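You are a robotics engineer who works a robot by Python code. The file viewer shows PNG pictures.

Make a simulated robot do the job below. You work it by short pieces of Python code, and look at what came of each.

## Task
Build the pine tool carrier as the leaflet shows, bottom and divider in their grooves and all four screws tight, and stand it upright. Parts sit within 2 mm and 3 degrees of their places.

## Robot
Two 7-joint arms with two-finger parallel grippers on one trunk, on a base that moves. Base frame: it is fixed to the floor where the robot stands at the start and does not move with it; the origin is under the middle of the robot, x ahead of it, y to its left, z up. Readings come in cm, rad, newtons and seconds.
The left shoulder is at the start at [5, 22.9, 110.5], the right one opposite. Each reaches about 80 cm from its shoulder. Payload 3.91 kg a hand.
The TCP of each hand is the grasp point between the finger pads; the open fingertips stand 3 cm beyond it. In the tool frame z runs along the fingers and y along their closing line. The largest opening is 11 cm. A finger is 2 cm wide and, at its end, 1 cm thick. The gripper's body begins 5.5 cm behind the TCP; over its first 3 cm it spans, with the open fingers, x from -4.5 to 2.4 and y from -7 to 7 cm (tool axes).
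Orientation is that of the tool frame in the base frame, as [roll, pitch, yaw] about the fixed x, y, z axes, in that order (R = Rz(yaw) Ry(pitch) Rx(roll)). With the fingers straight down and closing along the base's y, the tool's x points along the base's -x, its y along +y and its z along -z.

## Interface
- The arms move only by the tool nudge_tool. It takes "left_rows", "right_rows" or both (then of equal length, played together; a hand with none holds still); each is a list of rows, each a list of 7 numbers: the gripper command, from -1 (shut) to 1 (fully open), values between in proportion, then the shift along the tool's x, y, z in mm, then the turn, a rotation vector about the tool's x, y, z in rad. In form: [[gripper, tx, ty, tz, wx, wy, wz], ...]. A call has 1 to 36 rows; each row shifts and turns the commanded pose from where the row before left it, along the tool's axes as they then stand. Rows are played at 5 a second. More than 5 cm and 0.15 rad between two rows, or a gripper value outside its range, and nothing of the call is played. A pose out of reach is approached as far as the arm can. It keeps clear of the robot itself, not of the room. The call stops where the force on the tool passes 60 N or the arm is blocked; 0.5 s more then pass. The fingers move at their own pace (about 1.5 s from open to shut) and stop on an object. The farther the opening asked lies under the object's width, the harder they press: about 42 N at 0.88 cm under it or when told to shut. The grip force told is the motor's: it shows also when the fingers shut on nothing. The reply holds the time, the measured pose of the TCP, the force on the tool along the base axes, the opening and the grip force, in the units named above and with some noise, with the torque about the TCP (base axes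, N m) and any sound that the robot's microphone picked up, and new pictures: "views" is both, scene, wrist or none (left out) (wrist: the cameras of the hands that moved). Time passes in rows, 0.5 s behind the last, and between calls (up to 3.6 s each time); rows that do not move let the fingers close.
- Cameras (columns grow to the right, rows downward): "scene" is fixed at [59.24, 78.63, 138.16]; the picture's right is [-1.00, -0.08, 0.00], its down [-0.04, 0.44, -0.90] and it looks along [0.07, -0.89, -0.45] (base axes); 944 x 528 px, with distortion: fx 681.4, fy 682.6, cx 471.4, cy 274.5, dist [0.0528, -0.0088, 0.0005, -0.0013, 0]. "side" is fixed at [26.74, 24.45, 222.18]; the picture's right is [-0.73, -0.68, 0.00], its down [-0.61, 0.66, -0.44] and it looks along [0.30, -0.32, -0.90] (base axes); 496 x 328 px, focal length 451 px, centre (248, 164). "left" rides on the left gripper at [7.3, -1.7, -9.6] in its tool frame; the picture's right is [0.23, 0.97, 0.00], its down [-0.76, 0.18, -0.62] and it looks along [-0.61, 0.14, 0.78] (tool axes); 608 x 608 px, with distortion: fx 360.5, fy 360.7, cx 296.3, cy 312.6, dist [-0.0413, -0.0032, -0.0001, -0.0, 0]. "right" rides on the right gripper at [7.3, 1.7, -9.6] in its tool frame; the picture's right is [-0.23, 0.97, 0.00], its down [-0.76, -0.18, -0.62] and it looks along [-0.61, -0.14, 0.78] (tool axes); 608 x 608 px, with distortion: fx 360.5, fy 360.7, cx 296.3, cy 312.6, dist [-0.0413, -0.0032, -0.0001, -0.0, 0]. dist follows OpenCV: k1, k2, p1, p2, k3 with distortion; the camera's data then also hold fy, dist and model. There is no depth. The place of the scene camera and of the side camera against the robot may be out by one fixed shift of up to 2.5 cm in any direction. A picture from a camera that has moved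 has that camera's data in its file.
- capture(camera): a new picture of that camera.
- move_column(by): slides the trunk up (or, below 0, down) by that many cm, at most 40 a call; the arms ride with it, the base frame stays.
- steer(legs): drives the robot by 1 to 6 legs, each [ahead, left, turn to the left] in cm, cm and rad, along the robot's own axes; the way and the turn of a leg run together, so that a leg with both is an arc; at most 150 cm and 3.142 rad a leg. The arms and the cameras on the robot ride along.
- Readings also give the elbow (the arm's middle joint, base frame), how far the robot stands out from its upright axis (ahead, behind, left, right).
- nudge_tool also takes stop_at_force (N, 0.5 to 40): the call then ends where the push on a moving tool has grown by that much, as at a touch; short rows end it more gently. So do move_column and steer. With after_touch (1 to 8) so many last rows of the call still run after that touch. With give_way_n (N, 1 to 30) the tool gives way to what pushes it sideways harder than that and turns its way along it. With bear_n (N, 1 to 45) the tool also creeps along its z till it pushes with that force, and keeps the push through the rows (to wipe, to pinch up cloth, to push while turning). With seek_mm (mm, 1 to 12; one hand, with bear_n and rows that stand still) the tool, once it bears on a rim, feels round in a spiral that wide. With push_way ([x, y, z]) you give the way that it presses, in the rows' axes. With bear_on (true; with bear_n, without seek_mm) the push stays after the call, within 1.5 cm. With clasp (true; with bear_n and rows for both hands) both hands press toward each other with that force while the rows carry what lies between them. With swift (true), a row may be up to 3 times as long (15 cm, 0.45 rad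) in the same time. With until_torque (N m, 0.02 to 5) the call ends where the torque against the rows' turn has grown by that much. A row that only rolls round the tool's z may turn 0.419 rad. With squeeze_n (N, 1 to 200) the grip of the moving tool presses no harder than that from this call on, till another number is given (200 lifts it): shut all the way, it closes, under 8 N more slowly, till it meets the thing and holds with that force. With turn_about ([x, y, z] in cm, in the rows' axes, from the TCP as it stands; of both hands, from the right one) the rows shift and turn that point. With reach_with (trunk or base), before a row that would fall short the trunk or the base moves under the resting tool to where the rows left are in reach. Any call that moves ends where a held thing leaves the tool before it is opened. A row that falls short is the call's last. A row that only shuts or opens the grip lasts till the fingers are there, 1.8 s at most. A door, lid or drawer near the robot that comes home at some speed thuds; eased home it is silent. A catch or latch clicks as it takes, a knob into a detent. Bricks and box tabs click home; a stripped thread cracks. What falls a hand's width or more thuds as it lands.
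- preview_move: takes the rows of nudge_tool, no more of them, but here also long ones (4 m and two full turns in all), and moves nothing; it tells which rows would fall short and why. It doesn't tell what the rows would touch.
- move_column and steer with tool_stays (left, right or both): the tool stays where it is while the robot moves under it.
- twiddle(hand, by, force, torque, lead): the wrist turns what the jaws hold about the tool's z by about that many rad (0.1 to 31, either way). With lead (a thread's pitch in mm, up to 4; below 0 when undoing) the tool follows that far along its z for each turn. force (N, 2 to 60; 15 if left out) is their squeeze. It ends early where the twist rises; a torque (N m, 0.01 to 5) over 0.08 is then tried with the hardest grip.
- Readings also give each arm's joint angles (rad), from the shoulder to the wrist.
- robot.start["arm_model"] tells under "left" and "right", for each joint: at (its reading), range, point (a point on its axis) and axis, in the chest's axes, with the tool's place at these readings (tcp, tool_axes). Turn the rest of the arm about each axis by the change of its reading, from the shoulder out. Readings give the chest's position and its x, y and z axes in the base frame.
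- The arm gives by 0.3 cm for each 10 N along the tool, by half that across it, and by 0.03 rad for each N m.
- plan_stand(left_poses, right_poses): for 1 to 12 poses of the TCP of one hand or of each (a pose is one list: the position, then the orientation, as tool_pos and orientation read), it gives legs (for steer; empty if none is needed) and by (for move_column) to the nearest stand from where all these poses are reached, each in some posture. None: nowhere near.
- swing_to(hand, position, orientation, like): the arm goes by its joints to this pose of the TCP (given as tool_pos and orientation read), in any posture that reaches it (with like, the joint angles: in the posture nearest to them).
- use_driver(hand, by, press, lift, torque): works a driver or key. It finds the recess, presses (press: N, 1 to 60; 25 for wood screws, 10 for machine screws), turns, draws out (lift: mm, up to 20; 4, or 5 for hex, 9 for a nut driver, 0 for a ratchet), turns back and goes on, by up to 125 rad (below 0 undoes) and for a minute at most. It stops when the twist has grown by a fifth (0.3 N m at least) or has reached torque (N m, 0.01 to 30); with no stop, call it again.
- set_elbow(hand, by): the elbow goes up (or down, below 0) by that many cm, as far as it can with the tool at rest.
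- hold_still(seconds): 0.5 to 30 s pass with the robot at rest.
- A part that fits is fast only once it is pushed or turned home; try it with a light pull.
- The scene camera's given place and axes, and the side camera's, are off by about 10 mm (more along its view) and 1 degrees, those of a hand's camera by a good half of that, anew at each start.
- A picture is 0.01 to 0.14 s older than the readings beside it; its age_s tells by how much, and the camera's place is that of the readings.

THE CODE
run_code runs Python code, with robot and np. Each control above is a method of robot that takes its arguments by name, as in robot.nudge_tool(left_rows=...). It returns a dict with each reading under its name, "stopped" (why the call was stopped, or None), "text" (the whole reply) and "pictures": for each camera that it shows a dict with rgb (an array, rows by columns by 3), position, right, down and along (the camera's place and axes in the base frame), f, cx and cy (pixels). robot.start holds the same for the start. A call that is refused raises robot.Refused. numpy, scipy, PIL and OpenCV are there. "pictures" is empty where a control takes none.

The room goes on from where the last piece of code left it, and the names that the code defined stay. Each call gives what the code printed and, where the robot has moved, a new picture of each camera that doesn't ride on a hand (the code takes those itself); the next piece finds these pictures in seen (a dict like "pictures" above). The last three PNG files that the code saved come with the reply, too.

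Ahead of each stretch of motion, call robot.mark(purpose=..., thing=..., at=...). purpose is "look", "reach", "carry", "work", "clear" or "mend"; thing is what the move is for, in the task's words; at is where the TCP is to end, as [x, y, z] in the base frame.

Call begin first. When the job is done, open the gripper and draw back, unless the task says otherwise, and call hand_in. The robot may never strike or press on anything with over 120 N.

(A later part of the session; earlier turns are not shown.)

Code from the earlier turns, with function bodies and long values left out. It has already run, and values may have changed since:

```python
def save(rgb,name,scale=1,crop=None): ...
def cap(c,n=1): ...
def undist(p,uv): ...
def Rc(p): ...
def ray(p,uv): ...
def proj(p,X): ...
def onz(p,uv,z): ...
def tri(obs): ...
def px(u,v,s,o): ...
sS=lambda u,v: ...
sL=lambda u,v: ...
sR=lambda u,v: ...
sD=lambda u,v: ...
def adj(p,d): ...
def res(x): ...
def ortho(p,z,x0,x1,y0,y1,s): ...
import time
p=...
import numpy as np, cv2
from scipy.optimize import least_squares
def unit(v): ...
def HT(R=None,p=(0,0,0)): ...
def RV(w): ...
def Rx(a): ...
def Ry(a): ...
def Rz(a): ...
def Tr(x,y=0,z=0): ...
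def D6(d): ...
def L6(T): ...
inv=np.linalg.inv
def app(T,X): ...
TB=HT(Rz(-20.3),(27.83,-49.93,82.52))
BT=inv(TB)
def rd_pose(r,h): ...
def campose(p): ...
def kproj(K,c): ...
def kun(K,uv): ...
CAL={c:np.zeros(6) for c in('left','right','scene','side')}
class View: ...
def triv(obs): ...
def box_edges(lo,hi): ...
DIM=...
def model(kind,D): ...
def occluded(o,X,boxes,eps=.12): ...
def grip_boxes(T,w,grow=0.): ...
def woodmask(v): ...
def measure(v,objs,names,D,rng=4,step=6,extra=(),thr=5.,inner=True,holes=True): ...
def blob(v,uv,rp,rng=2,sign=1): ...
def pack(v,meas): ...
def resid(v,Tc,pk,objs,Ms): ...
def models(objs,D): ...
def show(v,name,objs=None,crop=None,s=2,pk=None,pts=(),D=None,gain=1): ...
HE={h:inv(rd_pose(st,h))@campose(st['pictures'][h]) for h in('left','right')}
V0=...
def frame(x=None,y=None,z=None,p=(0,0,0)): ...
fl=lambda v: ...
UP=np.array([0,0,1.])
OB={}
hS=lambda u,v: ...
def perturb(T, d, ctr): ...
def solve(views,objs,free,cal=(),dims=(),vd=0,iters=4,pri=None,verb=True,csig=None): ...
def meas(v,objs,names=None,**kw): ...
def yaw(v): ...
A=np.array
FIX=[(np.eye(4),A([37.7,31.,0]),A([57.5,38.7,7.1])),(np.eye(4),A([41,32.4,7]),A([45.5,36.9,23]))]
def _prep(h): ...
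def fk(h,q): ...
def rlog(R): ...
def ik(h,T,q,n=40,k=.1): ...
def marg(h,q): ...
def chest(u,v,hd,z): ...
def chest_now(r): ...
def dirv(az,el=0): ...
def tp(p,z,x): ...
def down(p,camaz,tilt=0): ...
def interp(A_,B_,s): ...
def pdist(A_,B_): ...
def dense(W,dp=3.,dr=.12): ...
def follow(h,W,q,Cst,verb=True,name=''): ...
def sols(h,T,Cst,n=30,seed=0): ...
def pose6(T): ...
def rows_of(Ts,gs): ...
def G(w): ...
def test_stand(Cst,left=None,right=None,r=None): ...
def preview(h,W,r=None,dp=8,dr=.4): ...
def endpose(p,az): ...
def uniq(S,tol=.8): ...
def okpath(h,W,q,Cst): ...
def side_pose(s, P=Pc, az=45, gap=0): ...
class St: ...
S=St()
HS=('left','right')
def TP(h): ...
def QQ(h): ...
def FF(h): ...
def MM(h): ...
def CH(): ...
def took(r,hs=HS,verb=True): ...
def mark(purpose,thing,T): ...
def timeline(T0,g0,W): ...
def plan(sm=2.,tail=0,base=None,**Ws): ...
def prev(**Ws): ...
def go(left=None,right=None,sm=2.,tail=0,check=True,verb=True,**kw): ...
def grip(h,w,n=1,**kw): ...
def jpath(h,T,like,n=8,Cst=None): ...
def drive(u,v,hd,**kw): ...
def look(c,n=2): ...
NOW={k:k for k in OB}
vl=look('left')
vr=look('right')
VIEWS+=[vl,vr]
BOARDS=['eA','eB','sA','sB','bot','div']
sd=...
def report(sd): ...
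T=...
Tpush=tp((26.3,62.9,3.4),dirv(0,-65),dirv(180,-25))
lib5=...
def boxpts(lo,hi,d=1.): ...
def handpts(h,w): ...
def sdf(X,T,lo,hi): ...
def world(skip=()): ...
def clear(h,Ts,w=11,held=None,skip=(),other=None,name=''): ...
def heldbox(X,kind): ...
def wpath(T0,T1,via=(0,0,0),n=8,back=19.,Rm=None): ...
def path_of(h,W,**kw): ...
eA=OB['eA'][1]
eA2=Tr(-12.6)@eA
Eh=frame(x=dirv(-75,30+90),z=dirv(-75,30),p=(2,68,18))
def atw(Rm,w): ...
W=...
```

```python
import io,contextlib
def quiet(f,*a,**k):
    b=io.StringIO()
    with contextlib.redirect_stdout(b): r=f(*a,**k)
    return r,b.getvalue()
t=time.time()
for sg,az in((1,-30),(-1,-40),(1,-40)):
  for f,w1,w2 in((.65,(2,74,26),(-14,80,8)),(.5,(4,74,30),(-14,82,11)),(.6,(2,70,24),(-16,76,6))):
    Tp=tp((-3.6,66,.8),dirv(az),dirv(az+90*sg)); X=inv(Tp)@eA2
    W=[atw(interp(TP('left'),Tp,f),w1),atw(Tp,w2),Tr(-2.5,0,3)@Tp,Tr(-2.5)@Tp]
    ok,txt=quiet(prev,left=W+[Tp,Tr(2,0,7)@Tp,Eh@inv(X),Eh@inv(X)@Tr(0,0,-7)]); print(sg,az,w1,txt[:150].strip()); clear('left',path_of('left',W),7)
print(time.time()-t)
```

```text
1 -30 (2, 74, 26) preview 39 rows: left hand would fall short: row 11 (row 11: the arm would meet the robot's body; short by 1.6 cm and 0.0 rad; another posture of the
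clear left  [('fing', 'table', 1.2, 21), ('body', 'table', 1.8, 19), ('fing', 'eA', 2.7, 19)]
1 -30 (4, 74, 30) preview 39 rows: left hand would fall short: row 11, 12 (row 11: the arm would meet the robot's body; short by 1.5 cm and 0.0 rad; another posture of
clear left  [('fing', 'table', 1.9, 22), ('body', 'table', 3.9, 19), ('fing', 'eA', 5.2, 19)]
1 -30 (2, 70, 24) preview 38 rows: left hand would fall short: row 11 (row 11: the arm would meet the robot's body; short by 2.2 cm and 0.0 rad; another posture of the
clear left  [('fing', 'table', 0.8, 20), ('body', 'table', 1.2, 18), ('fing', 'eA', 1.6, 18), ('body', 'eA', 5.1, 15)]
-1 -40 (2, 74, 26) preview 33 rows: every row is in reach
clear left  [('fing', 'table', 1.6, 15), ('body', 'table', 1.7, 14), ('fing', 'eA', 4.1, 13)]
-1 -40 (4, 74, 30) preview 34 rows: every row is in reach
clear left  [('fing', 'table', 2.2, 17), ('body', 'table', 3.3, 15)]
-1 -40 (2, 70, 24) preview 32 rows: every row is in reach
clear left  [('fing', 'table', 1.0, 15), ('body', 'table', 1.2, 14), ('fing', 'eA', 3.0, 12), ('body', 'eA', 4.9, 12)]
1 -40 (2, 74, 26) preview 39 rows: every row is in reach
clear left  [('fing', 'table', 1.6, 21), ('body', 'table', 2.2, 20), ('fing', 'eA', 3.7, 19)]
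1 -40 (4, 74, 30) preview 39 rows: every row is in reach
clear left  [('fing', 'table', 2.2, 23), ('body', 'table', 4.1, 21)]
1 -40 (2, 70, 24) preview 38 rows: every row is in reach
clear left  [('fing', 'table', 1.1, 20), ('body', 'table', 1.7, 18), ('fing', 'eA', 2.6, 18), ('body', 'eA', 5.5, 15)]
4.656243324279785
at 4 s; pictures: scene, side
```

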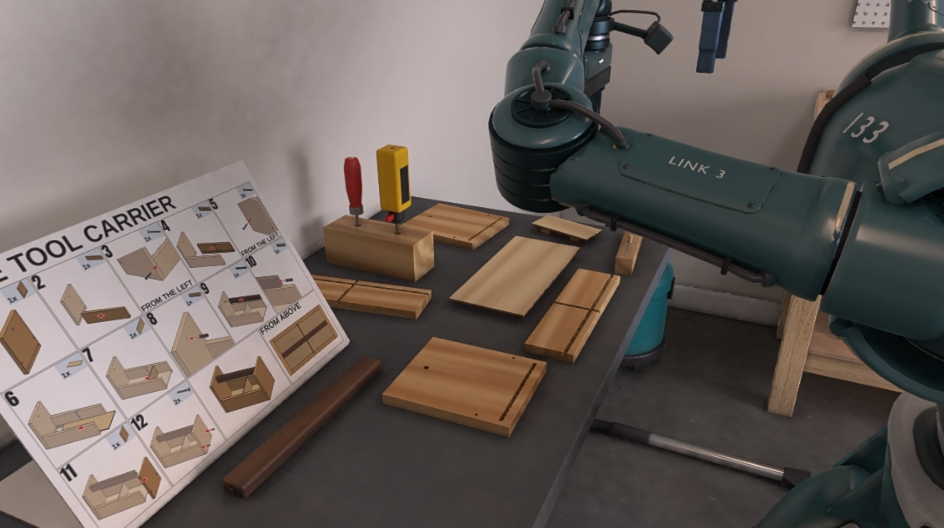

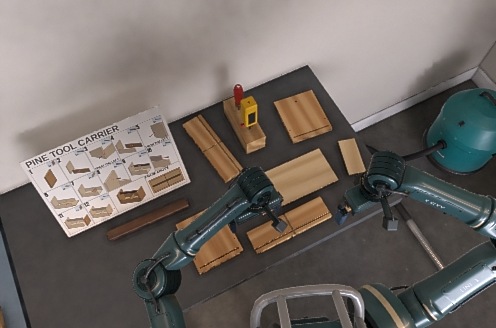

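```python
Tp=tp((-3.6,66,.8),dirv(-40),dirv(-130))
W=[(atw(interp(TP('left'),Tp,.5),(4,74,30)),4,7),atw(Tp,(-14,82,12)),Tr(-2.5,0,3.5)@Tp,(Tr(-2.5)@Tp,2)]
mark('reach','first end board',Tr(-2.5)@Tp)
go(left=W)
Tpush=tp((26.3,62.9,3.4),dirv(0,-65),dirv(180,-25))
T=Tr(0,0,9)@Tpush; mark('reach','first end board',T)
p=pose6(T)
r=took(robot.swing_to(hand='right',position=p[:3],orientation=p[3:],like=[1.42,0.05,-1.53,1.11,-2.11,1.33,-2.02])); print(TP('right')[:3,3]-T[:3,3],CH()[:3,3])
vl=look('left'); vr=look('right')
show(vl,'l.png',OB,s=2); show(vr,'r.png',OB,s=2)
```

```text
preview 20 rows: left hand would fall short: row 18 (row 18: the arm would meet the robot's body; short by 0.5 cm and 0.0 rad; another posture of the arm reaches the last pose; with reach_with the robot looks for a place from which the rows are in reach)
Traceback (most recent call last):
  File "code20", line 5, in <module>
    go(left=W)
    ~~^^^^^^^^
RuntimeError: out of reach
at 4 s; pictures: scene, side
```

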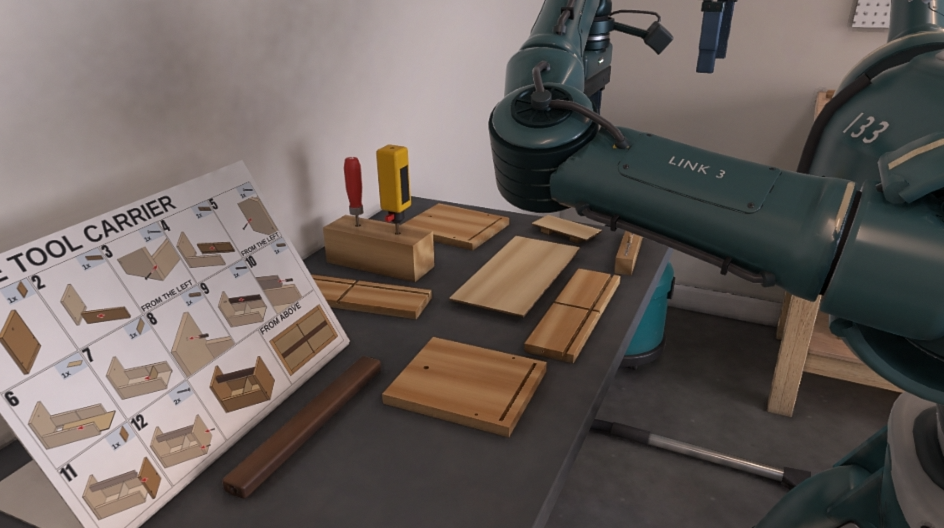

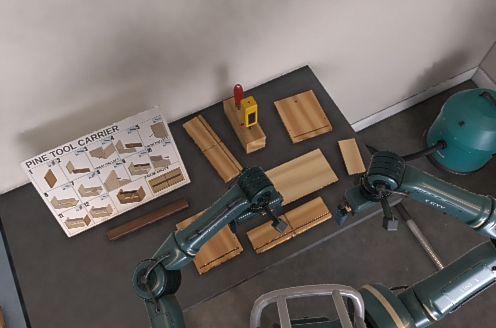

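```python
W=[(atw(interp(TP('left'),Tp,.5),(4,74,30)),4,7),atw(Tp,(-14,83,12)),Tr(-2.3,2.5,3.5)@Tp,(Tr(-2.3,2.2)@Tp,2)]
clear('left',path_of('left',W),7)
mark('reach','first end board',Tr(-2.3,2.2)@Tp)
go(left=W)
Tpush=tp((26.3,62.9,3.4),dirv(0,-65),dirv(180,-25))
T=Tr(0,0,9)@Tpush; mark('reach','first end board',T)
p=pose6(T)
r=took(robot.swing_to(hand='right',position=p[:3],orientation=p[3:],like=[1.42,0.05,-1.53,1.11,-2.11,1.33,-2.02])); print(TP('right')[:3,3]-T[:3,3],CH()[:3,3])
vl=look('left'); vr=look('right')
show(vl,'l.png',OB,s=2); show(vr,'r.png',OB,s=2)
```

```text
clear left  [('fing', 'table', 2.1, 17), ('body', 'table', 4.0, 15)]
preview 20 rows: every row is in reach
STOP: None {"left joints allow a turn about the tool's z of": [3.316, -2.269]}
L [-5.88 68.29  0.82] err [0.02 0.09 0.02] [-0.002 -0.001 -0.003] F [-0.1 -0.4  0.4] M [-0.01 -0.01  0.04] w 7.0 0.0 q [-0.64  0.46 -0.41  2.06 -0.35  0.3   2.  ]
L [-5.82 68.29  0.85] err [0.08 0.09 0.05] [-0.001  0.001 -0.003] F [-0.9  0.3 -0.6] M [-0.03 -0.    0.02] w 7.0 0.0 q [-0.63  0.46 -0.41  2.05 -0.35  0.3   2.  ]
R [26.38 62.84 12.52]  F [ 0.3 -0.4  0.1] M [-0.03  0.03 -0.02] w 11.0 0.1 q [ 1.42  0.04 -1.5   1.1  -2.12  1.35 -2.04]
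[ 0.075 -0.056  0.12 ] [-34.147  60.     34.69 ]
at 13 s; pictures: scene, side, l.png, r.png
```

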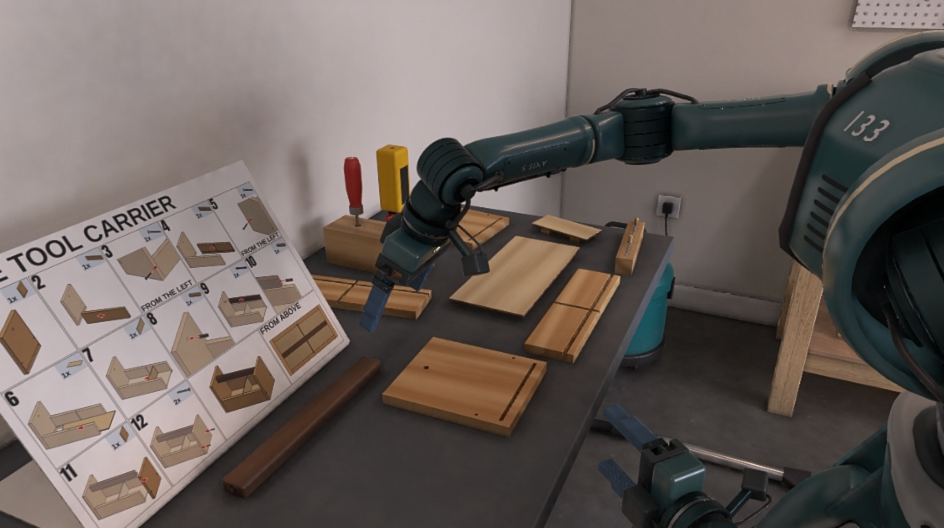

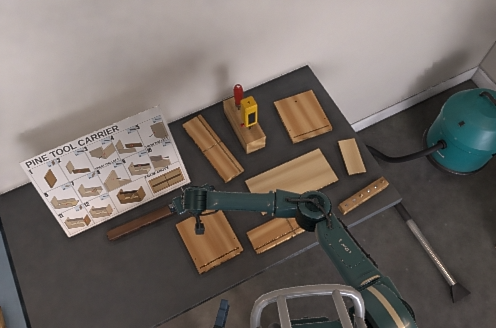

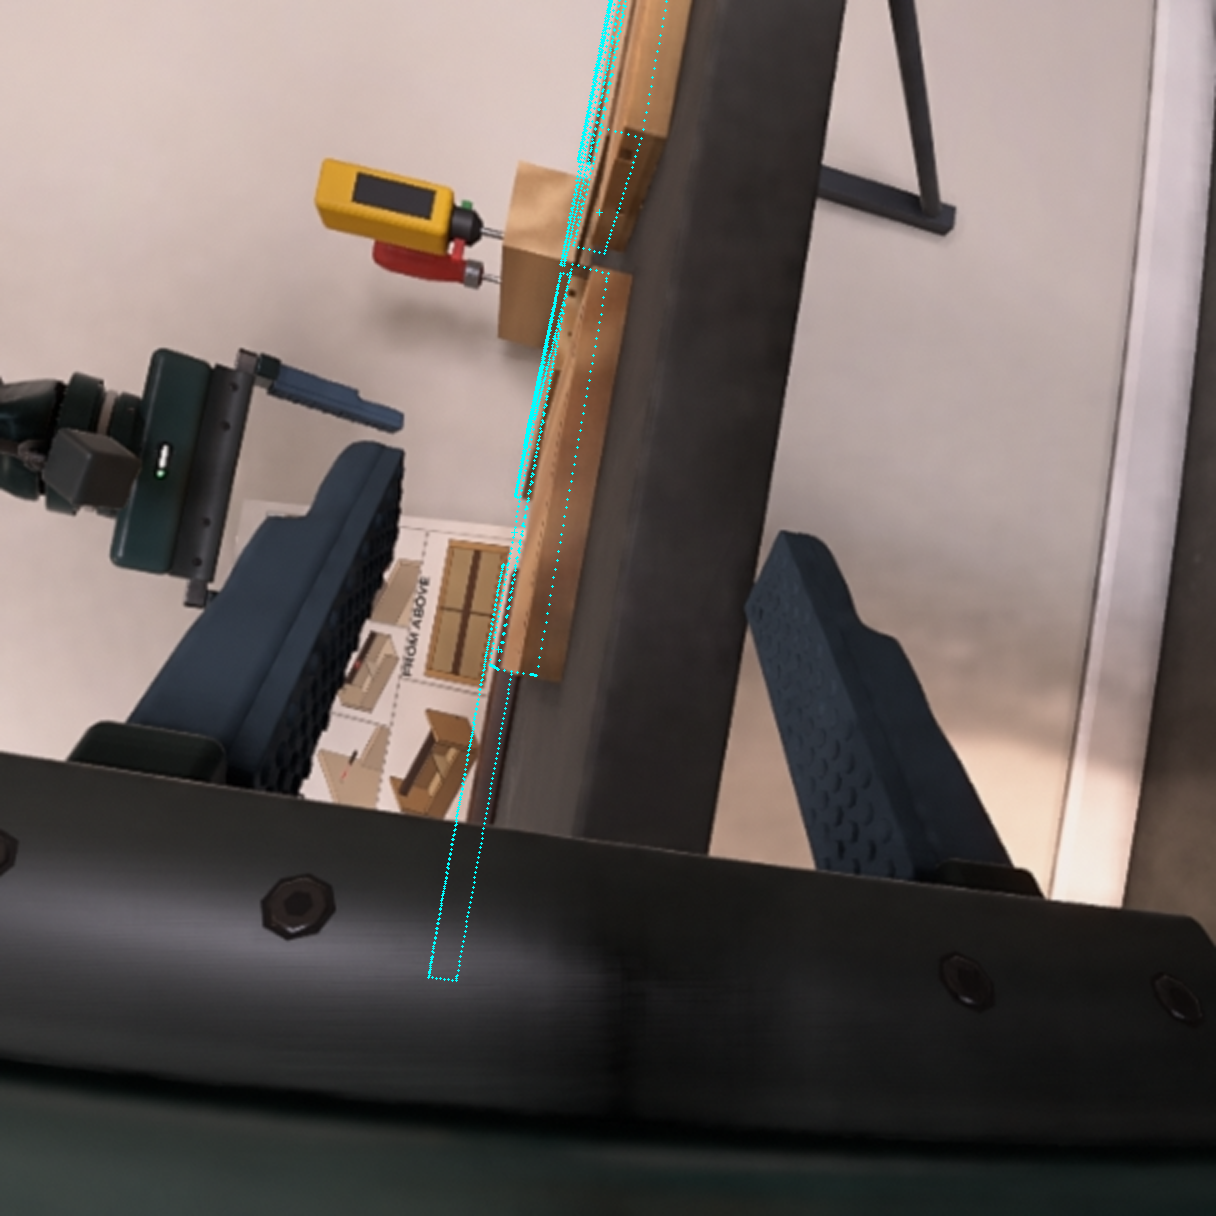

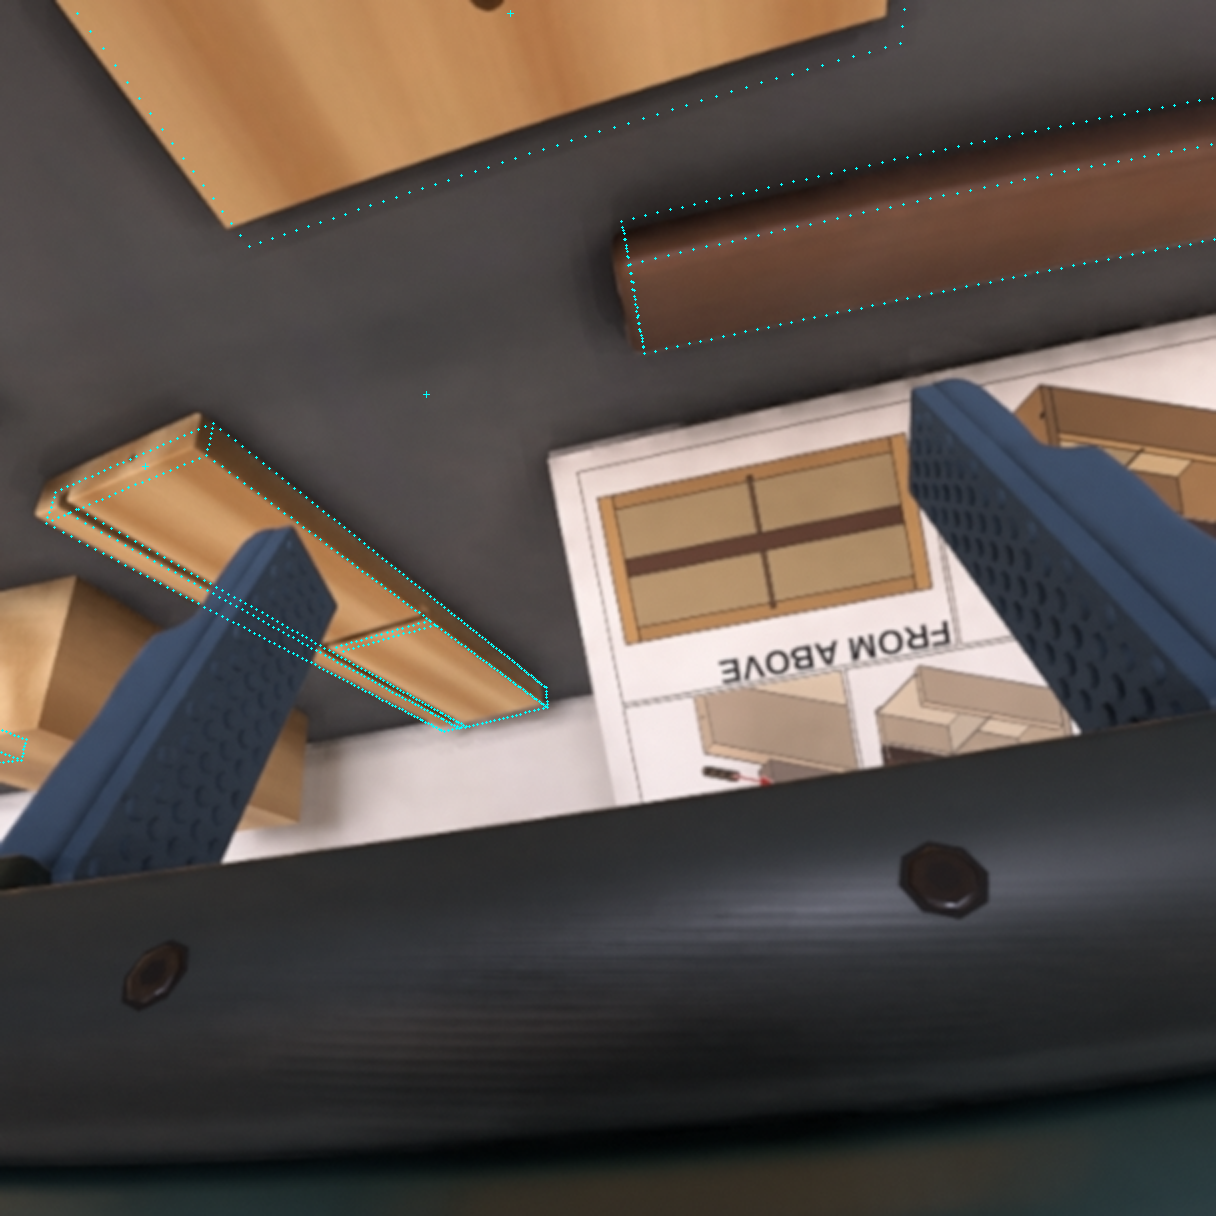

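```python
def corner(k,s):
    m=model(OB[k][0],DIM); return app(OB[k][1],np.where(A(s)>0,m['hi'],m['lo']))
def prefit(v,pts,s=2,o=(0,0)):
    X=A([p for p,uv in pts]); U=A([px(*uv,s,o) for p,uv in pts])
    f=lambda d:np.r_[(v.proj(X,v.pose(CAL[v.c],d))-U).ravel(),d[:3]/.5,d[3:]/.006]
    so=least_squares(f,np.zeros(6)); v.d=so.x; print(so.x,np.round(so.fun[:-6],1))
prefit(vl,[(corner('eA',(-1,1,-1)),(633,274)),(corner('eA',(-1,-1,-1)),(560,683)),(corner('sA',(1,-1,-1)),(667,138)),(corner('sA',(1,-1,1)),(628,249))])
prefit(vr,[(corner('eA',(1,1,1)),(229,228)),(corner('eA',(1,-1,1)),(887,17)),(corner('sB',(1,1,-1)),(36,515)),(corner('sB',(1,-1,1)),(200,413)),(corner('sB',(-1,1,1)),(546,707))])
vl.keys=['eA','sA']; vr.keys=['eA','sB']
for v in(vl,vr): meas(v,OB,BOARDS,rng=4,thr=3,step=6)
VIEWS+=[vl,vr]
FREE={k:'xyzc' for k in BOARDS}; DD=[d for d in DIM if d not in('gw','hw','ht')]
sd=solve(VIEWS,OB,FREE,cal=CAL,dims=DD,vd=1,iters=6)
for rng in (2,1.5):
    for v in VIEWS: meas(v,OB,BOARDS,rng=rng,thr=3,step=6)
    sd=solve(VIEWS,OB,FREE,cal=CAL,dims=DD,vd=1)
report(sd)
for v in VIEWS: print(v.c,v.d)
def pr(ks=None):
    for k in ks or NOW.values():
        kd,T=OB[k]; print(k,T[:3,3],round(yaw(T[:3,2] if abs(T[2,2])<.7 and kd in('end','div') else T[:3,0]),2),'up',np.round(T[2,:3],4))
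pr()
show(vl,'l.png',{k:OB[k] for k in vl.keys},(200,0,420,400),3,pk=vl.pk); show(vr,'r.png',OB,(0,0,608,400),2,pk=vr.pk)
```

```text
[-0.174 -0.785  0.429  0.004 -0.006  0.002] [-0.2 -0.2  0.1 -0.5  0.9 -0.8 -1.3  1.9]
[-0.54   0.27   0.036  0.004  0.006  0.005] [ 0.5  0.8  0.1 -0.4 -0.7 -0.1  0.3  0.  -0.8 -0.8]
fit [('scene', 377, 0.08), ('side', 125, 0.05), ('left', 421, 0.13), ('right', 175, 0.07), ('left', 407, 0.08), ('right', 384, 0.09), ('left', 159, 0.26), ('right', 234, 0.08)]
fit [('scene', 340, 0.08), ('side', 104, 0.05), ('left', 415, 0.14), ('right', 250, 0.09), ('left', 393, 0.08), ('right', 378, 0.1), ('left', 152, 0.28), ('right', 261, 0.09)]
fit [('scene', 334, 0.08), ('side', 104, 0.05), ('left', 430, 0.14), ('right', 247, 0.09), ('left', 393, 0.08), ('right', 377, 0.1), ('left', 159, 0.26), ('right', 261, 0.08)]
{'W': (15.1, 0.03), 'H': (17.62, 0.03), 't': (1.44, 0.01), 'L': (26.98, 0.05), 'Hs': (7.49, 0.02), 'g0': (1.12, 0.01), 'g1': (1.64, 0.01), 'gw': (6.6, 0.0), 'sh': (4.64, 0.02), 'sy': (6.81, 0.03), 'dh': (14.98, 0.04), 'bl': (28.22, 0.06), 'bw': (13.28, 0.06), 'bt': (0.05, 0.08), 'dl': (13.13, 0.09), 'dH': (5.97, 0.05), 'dg': (0.26, 0.02), 'dx': (-0.01, 0.03), 'hw': (3.0, 0.0), 'ht': (1.8, 0.0)}
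left [-0.056 -0.277  0.17  -0.001  0.009 -0.002] [0.079 0.11  0.139 0.002 0.001 0.001]
right [ 0.016  0.123  1.124  0.005 -0.007  0.001] [0.115 0.098 0.131 0.002 0.002 0.002]
scene [ 1.498  0.91   0.285 -0.004 -0.002  0.008] [0.275 0.207 0.211 0.002 0.002 0.002]
side [-0.239  0.309  1.079 -0.002 -0.004  0.005] [0.888 0.784 0.344 0.005 0.006 0.003]
scene [0. 0. 0. 0. 0. 0.]
side [0. 0. 0. 0. 0. 0.]
left [ 0.038  0.02  -0.012 -0.     0.    -0.   ]
right [ 0.003  0.025 -0.008 -0.001  0.     0.   ]
left [-0.002 -0.012  0.004  0.001 -0.     0.   ]
right [-0.004 -0.067  0.041  0.001  0.    -0.   ]
left [-0.034 -0.01   0.017 -0.001 -0.    -0.   ]
right [-0.023  0.036 -0.01  -0.    -0.     0.   ]
eA [ 7.603 62.243  1.062] 1.9 up [1. 0. 0.]
eB [33.53  14.578  1.096] -5.66 up [1. 0. 0.]
sA [ 5.008 37.821  0.353] 90.25 up [0. 1. 0.]
sB [46.009 44.293  0.274] -171.1 up [0. 1. 0.]
bot [21.692 29.768  1.137] 88.9 up [0. 0. 1.]
div [20.326  7.125  1.206] 74.46 up [1. 0. 0.]
han [30.436 77.859  0.9  ] 88.51 up [0. 1. 0.]
at 13 s; pictures: l.png, r.png
```

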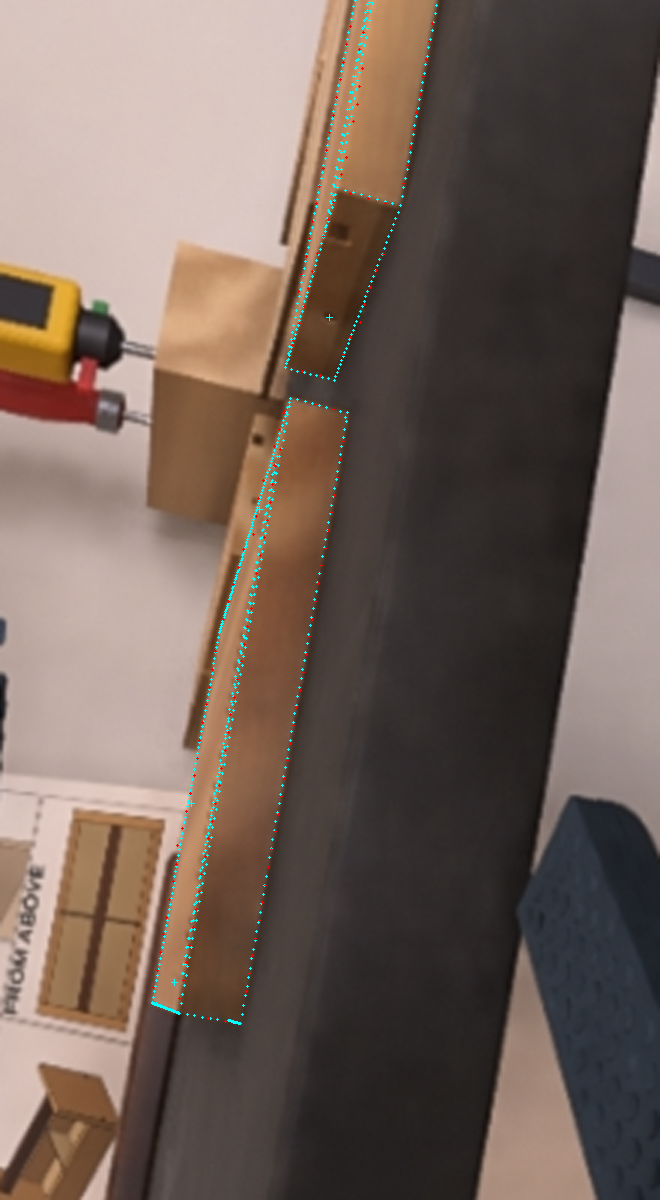

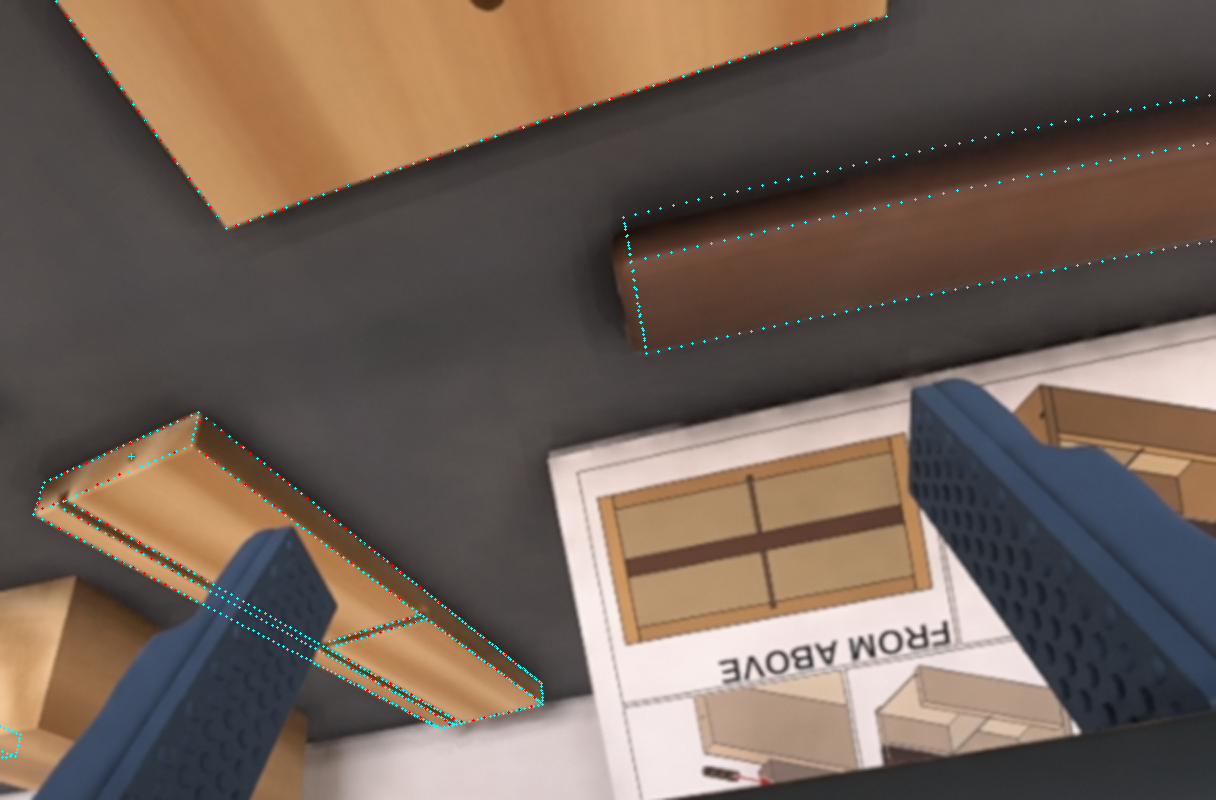

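```python
def rezero(dz):
    global TB,BT
    TB=TB@Tr(0,0,dz); BT=inv(TB); M=Tr(0,0,-dz)
    for k in OB: OB[k]=(OB[k][0],M@OB[k][1])
    for v in VIEWS:
        v.T0=M@v.T0
        if v.tool is not None: v.tool=M@v.tool
    for h in S.cmd: S.cmd[h]=M@S.cmd[h]
rezero(-.38); DIM['bt']=.4
OB['han']=('handle',Tr(0,0,.9-OB['han'][1][2,3])@OB['han'][1])
def fingpts(v): return [app(v.tool@D6(v.d),[x,s*(v.width/2+t),z]) for s in(-1,1) for x in(-1,1) for z,t in((3,0),(3,1),(0,0))]
show(V0['L'],'l.png',None,(60,170,560,420),3,pts=fingpts(V0['L'])); show(V0['R'],'r.png',None,(60,170,560,420),3,pts=fingpts(V0['R']))
```

```text
at 13 s; pictures: l.png, r.png
```

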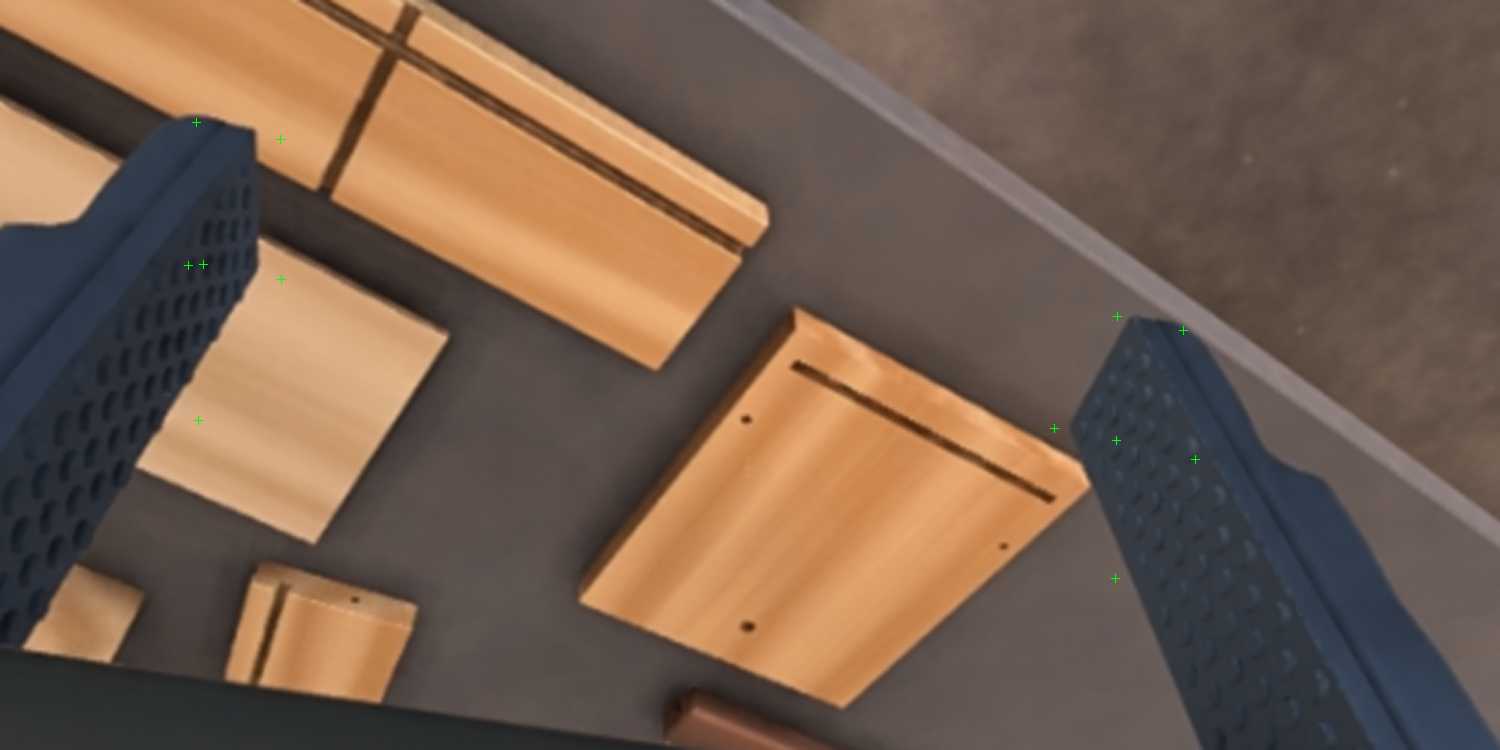

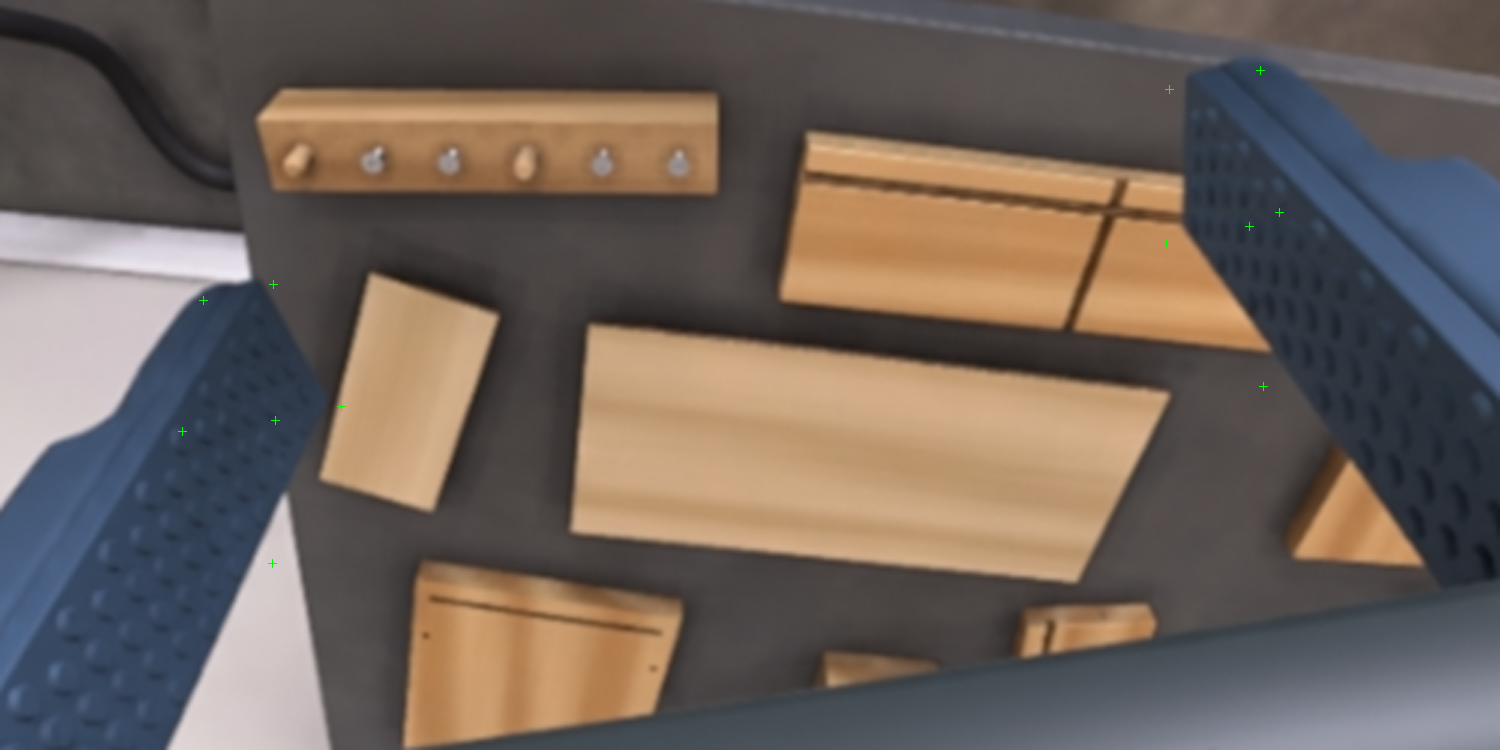

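```python
print(V0['L'].onh([sL(470,8),sL(1000,365),sL(1530,730)],0),V0['R'].onh([sR(60,70),sR(700,145),sR(1490,245),sR(112,420),sR(210,1020)],0))
Tpush=tp((26.1,62.8,3.5),dirv(0,-65),dirv(180,-25))
W1=[(Tr(0,0,2.5)@Tpush,3,10),(Tpush,1)]; T2=Tr(-13.35)@Tpush
clear('right',path_of('right',W1),10.5)
mark('reach','first end board',Tpush); go(right=W1)
mark('work','first end board',T2); go(right=[(Tr(-1.2)@Tpush,.6),(T2,1.5)])
def newpose(k,T):
    i=1
    while k+str(i) in OB: i+=1
    OB[k+str(i)]=(OB[NOW[k]][0],T); NOW[k]=k+str(i); return k+str(i)
k=newpose('eA',HT(frame(x=UP,z=(1,0,0))[:3,:3],(-5,62.5,1.44)))
vl=look('left'); vs=look('scene'); vd=look('side')
cur=lambda:{k:OB[k] for k in NOW.values()}
show(vl,'l.png',cur(),s=1.5); show(vs,'s.png',cur(),(380,200,780,528),3)
```

```text
[[ 0.122 29.525  0.   ]
 [ 0.217 44.407  0.   ]
 [ 0.241 65.165  0.   ]] [[ 0.124  0.088  0.   ]
 [ 0.179 21.28   0.   ]
 [-0.059 49.84   0.   ]
 [13.141  0.04   0.   ]
 [52.569 -0.082  0.   ]]
clear right  [('fing', 'table', 0.4, 7), ('fing', 'han', 0.4, 6), ('fing', 'eA', 0.5, 7), ('body', 'eA', 5.3, 7)]
preview 7 rows: every row is in reach
STOP: None {"right joints allow a turn about the tool's z of": [5.236, -1.047]}
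R [26.21 63.07  3.34] err [ 0.11  0.27 -0.16] [ 0.001  0.001 -0.   ] F [-0.1 -0.   0.5] M [0.02 0.01 0.04] w 10.01 0.0 q [ 1.28  0.   -1.59  0.99 -2.2   1.19 -2.02]
preview 13 rows: every row is in reach
STOP: None {"right joints allow a turn about the tool's z of": [5.061, -1.745]}
R [12.76 62.81  3.39] err [ 0.01  0.01 -0.11] [ 0.001  0.001 -0.   ] F [-0.3 -0.  -0.2] M [-0.   -0.02  0.02] w 10.01 0.0 q [ 1.25  0.18 -1.66  1.63 -2.34  1.43 -1.6 ]
at 18 s; pictures: scene, side, l.png, s.png
```

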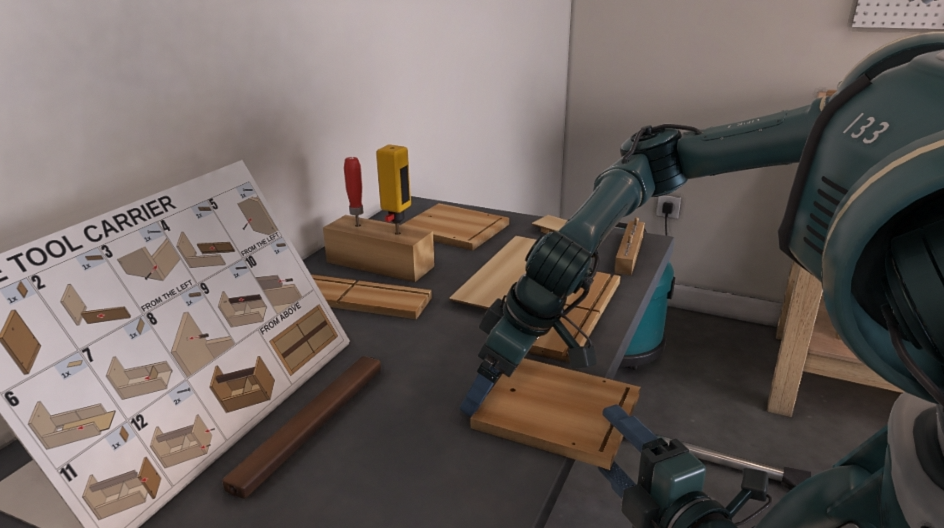

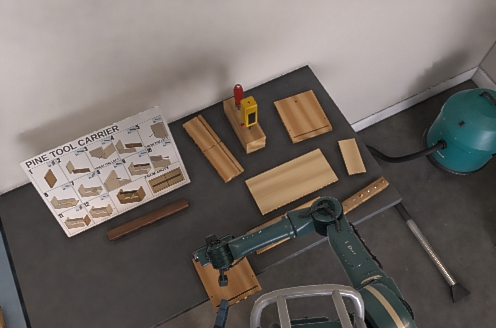

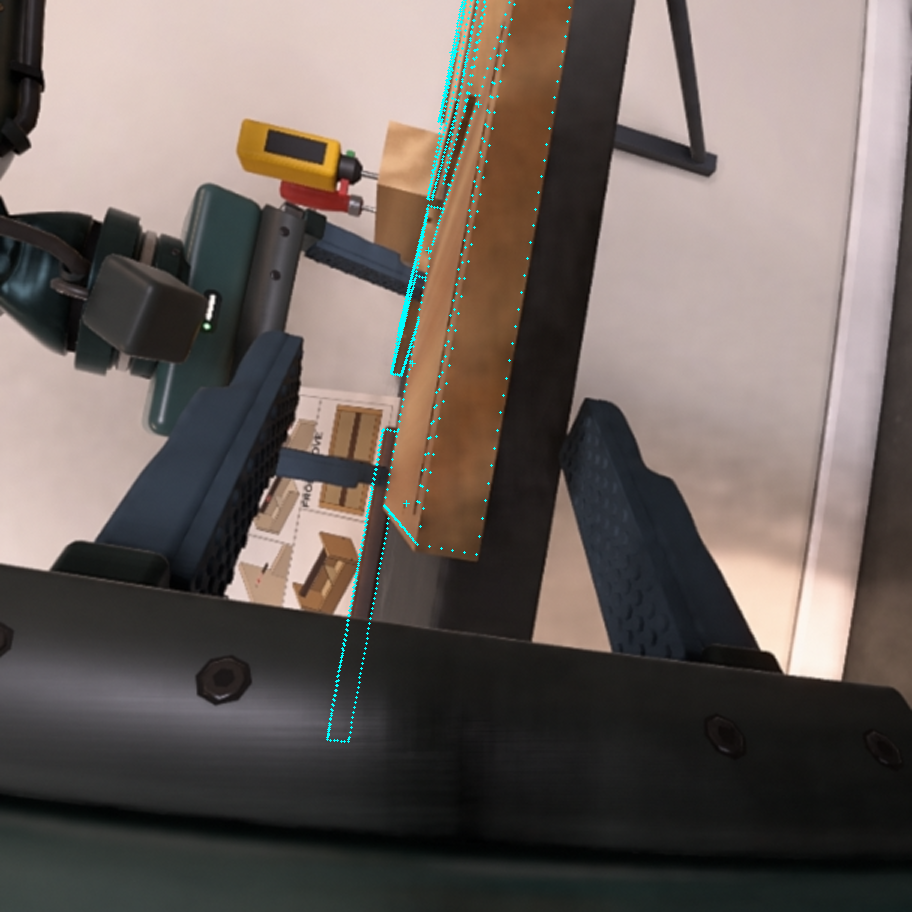

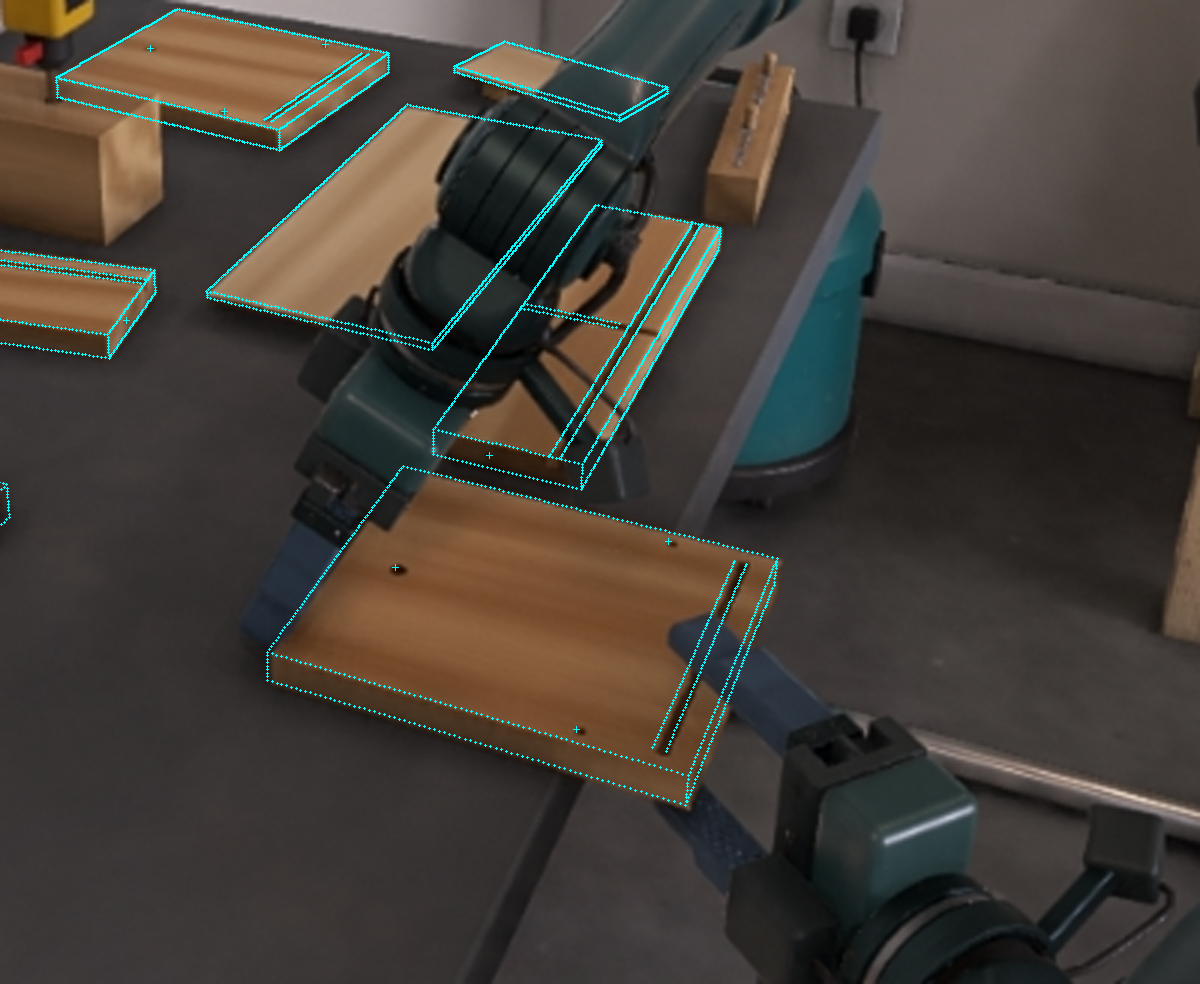

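```python
def sync(h,a=.5): S.cmd[h]=interp(S.cmd.get(h,TP(h)),TP(h),a)
def fit(k,views,free='xyzabc',rngs=(5,3,1.5),names=None,vd=1,pri=None,**kw):
    for rng in rngs:
        for v in views: meas(v,OB,names or [k],rng=rng,thr=3,step=5,**kw)
        sd=solve(views,OB,{k:free},vd=vd,verb=rng==rngs[-1],pri=pri)
    pr([k]); print('   sd',np.round([sd[('o',k,'xyzabc'.index(c))] for c in free],3))
def took(r,hs=HS,verb=True):
    if 'left_tool_pos' in r or 'right_tool_pos' in r: S.r={**S.r,**r}
    S.last=r; S.log.append(r.get('text'))
    known=set(robot.start)|{'pictures'}
    ex={k:v for k,v in r.items() if k not in known and 'allow a turn' not in k}
    if verb:
        if r.get('stopped') or ex: print('STOP:',r.get('stopped'),ex)
        for h in hs:
            T=TP(h); e=''
            if h in S.cmd: d=S.cmd[h]; e='err %s %s'%(np.round(T[:3,3]-d[:3,3],2),np.round(rlog(T[:3,:3]@d[:3,:3].T),3))
            print(h[0].upper(),np.round(T[:3,3],2),e,'F',np.round(FF(h),1),'M',np.round(MM(h),2),'w',S.r[h+'_width'],S.r[h+'_gripper_force'],'q',np.round(QQ(h),2))
    return r
fit(k,[vl,vs],'xyc'); vl.keys=[k]; VIEWS.append(vl)
sync('right',.8); sync('left',.7)
eA2=OB[k][1]; Tp=tp((-3.6,66,.72),dirv(-40),dirv(-130)); X=inv(Tp)@eA2
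Eh=frame(x=dirv(-75,30+90),z=dirv(-75,30),p=(2,68,18))
Gt=tp((-.72,0,16.1),(0,0,-1),(0,1,0))
WR=[(Tr(1,0,3)@S.cmd['right'],2,8),Tr(1,-4,14)@S.cmd['right'],(Eh@Tr(0,0,8.5)@Gt,4,6)]
WL=[(Tp,1,4.5)]
clear('right',path_of('right',WR),8); prev(right=WR+[Eh@Gt])
mark('reach','first end board',Tp); go(left=WL,right=WR)
grip('left',0)
```

```text
fit [('left', 202, 0.16), ('scene', 84, 0.08)]
eA1 [-5.601 62.584  1.44 ] 0.19 up [1. 0. 0.]
   sd [0.075 0.02  0.003]
clear right  [('fing', 'table', 0.3, 0), ('fing', 'eA', 0.5, 0), ('body', 'eA', 5.3, 0), ('fing', 'sA', 6.0, 0)]
preview 18 rows: every row is in reach
preview 16 rows: every row is in reach
L [-3.5  65.94  0.76] err [ 0.1  -0.06  0.04] [-0.001  0.001 -0.003] F [-0.6 -0.7  0.2] M [-0.01 -0.   -0.01] w 4.5 0.0 q [-0.53  0.41 -0.48  2.01 -0.36  0.24  2.  ]
R [ 7.37 46.88 29.65] err [-0.23 -0.19 -0.03] [ 0.    -0.008 -0.007] F [-0.2  0.9 -0.7] M [-0.02  0.03 -0.03] w 6.02 0.1 q [ 1.13  0.91 -0.84  1.79 -0.88  1.39 -2.54]
STOP: None {'left_mean force': [-0.16, 0.0, 0.04], 'right_mean force': [-0.05, 0.1, 0.28]}
L [-3.5  65.94  0.71] err [ 0.1  -0.06 -0.01] [-0.     0.003 -0.004] F [ 0.3  0.2 -0.5] M [0.02 0.04 0.  ] w 1.47 41.9 q [-0.53  0.41 -0.48  2.01 -0.36  0.24  2.  ]
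at 22 s; pictures: scene, side
```

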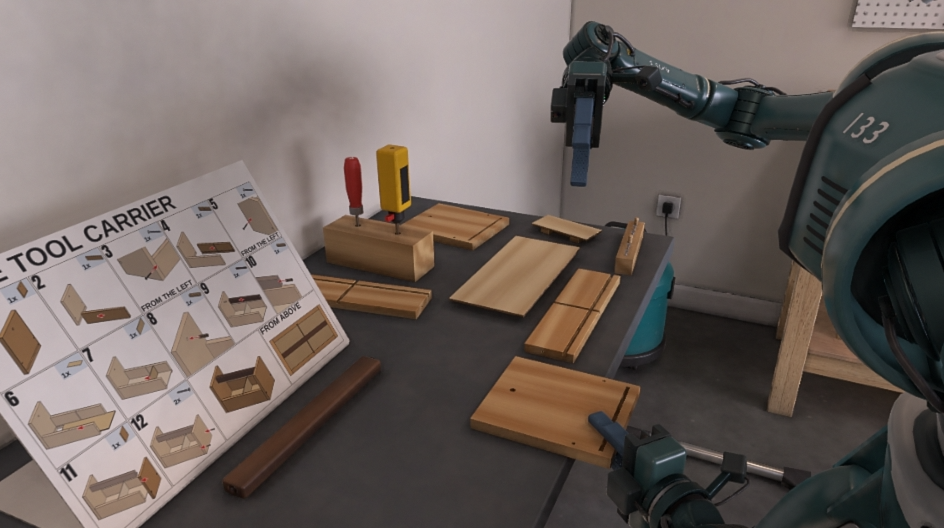

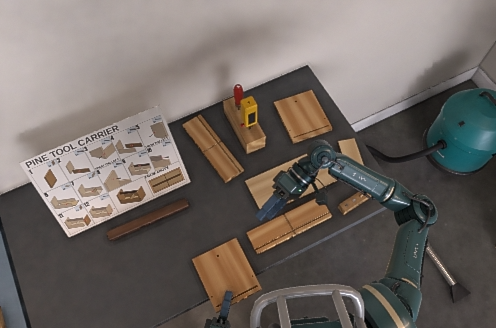

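```python
vl=look('left'); vs=look('scene'); vr=look('right'); vd=look('side')
OB[k]=('end',Tr(.5)@OB[k][1]); fit(k,[vs,vd],'xyc',rngs=(3,2,1.5))
show(vl,'l.png',{k:OB[k]},s=1.5); show(vs,'s.png',{k:OB[k]},(450,340,680,490),5); show(vr,'r.png',cur(),s=1.5)
```

```text
fit [('scene', 106, 0.13), ('side', 30, 0.14)]
eA1 [-5.19  62.537  1.44 ] 0.23 up [1. 0. 0.]
   sd [0.022 0.019 0.003]
at 22 s; pictures: l.png, s.png, r.png
```

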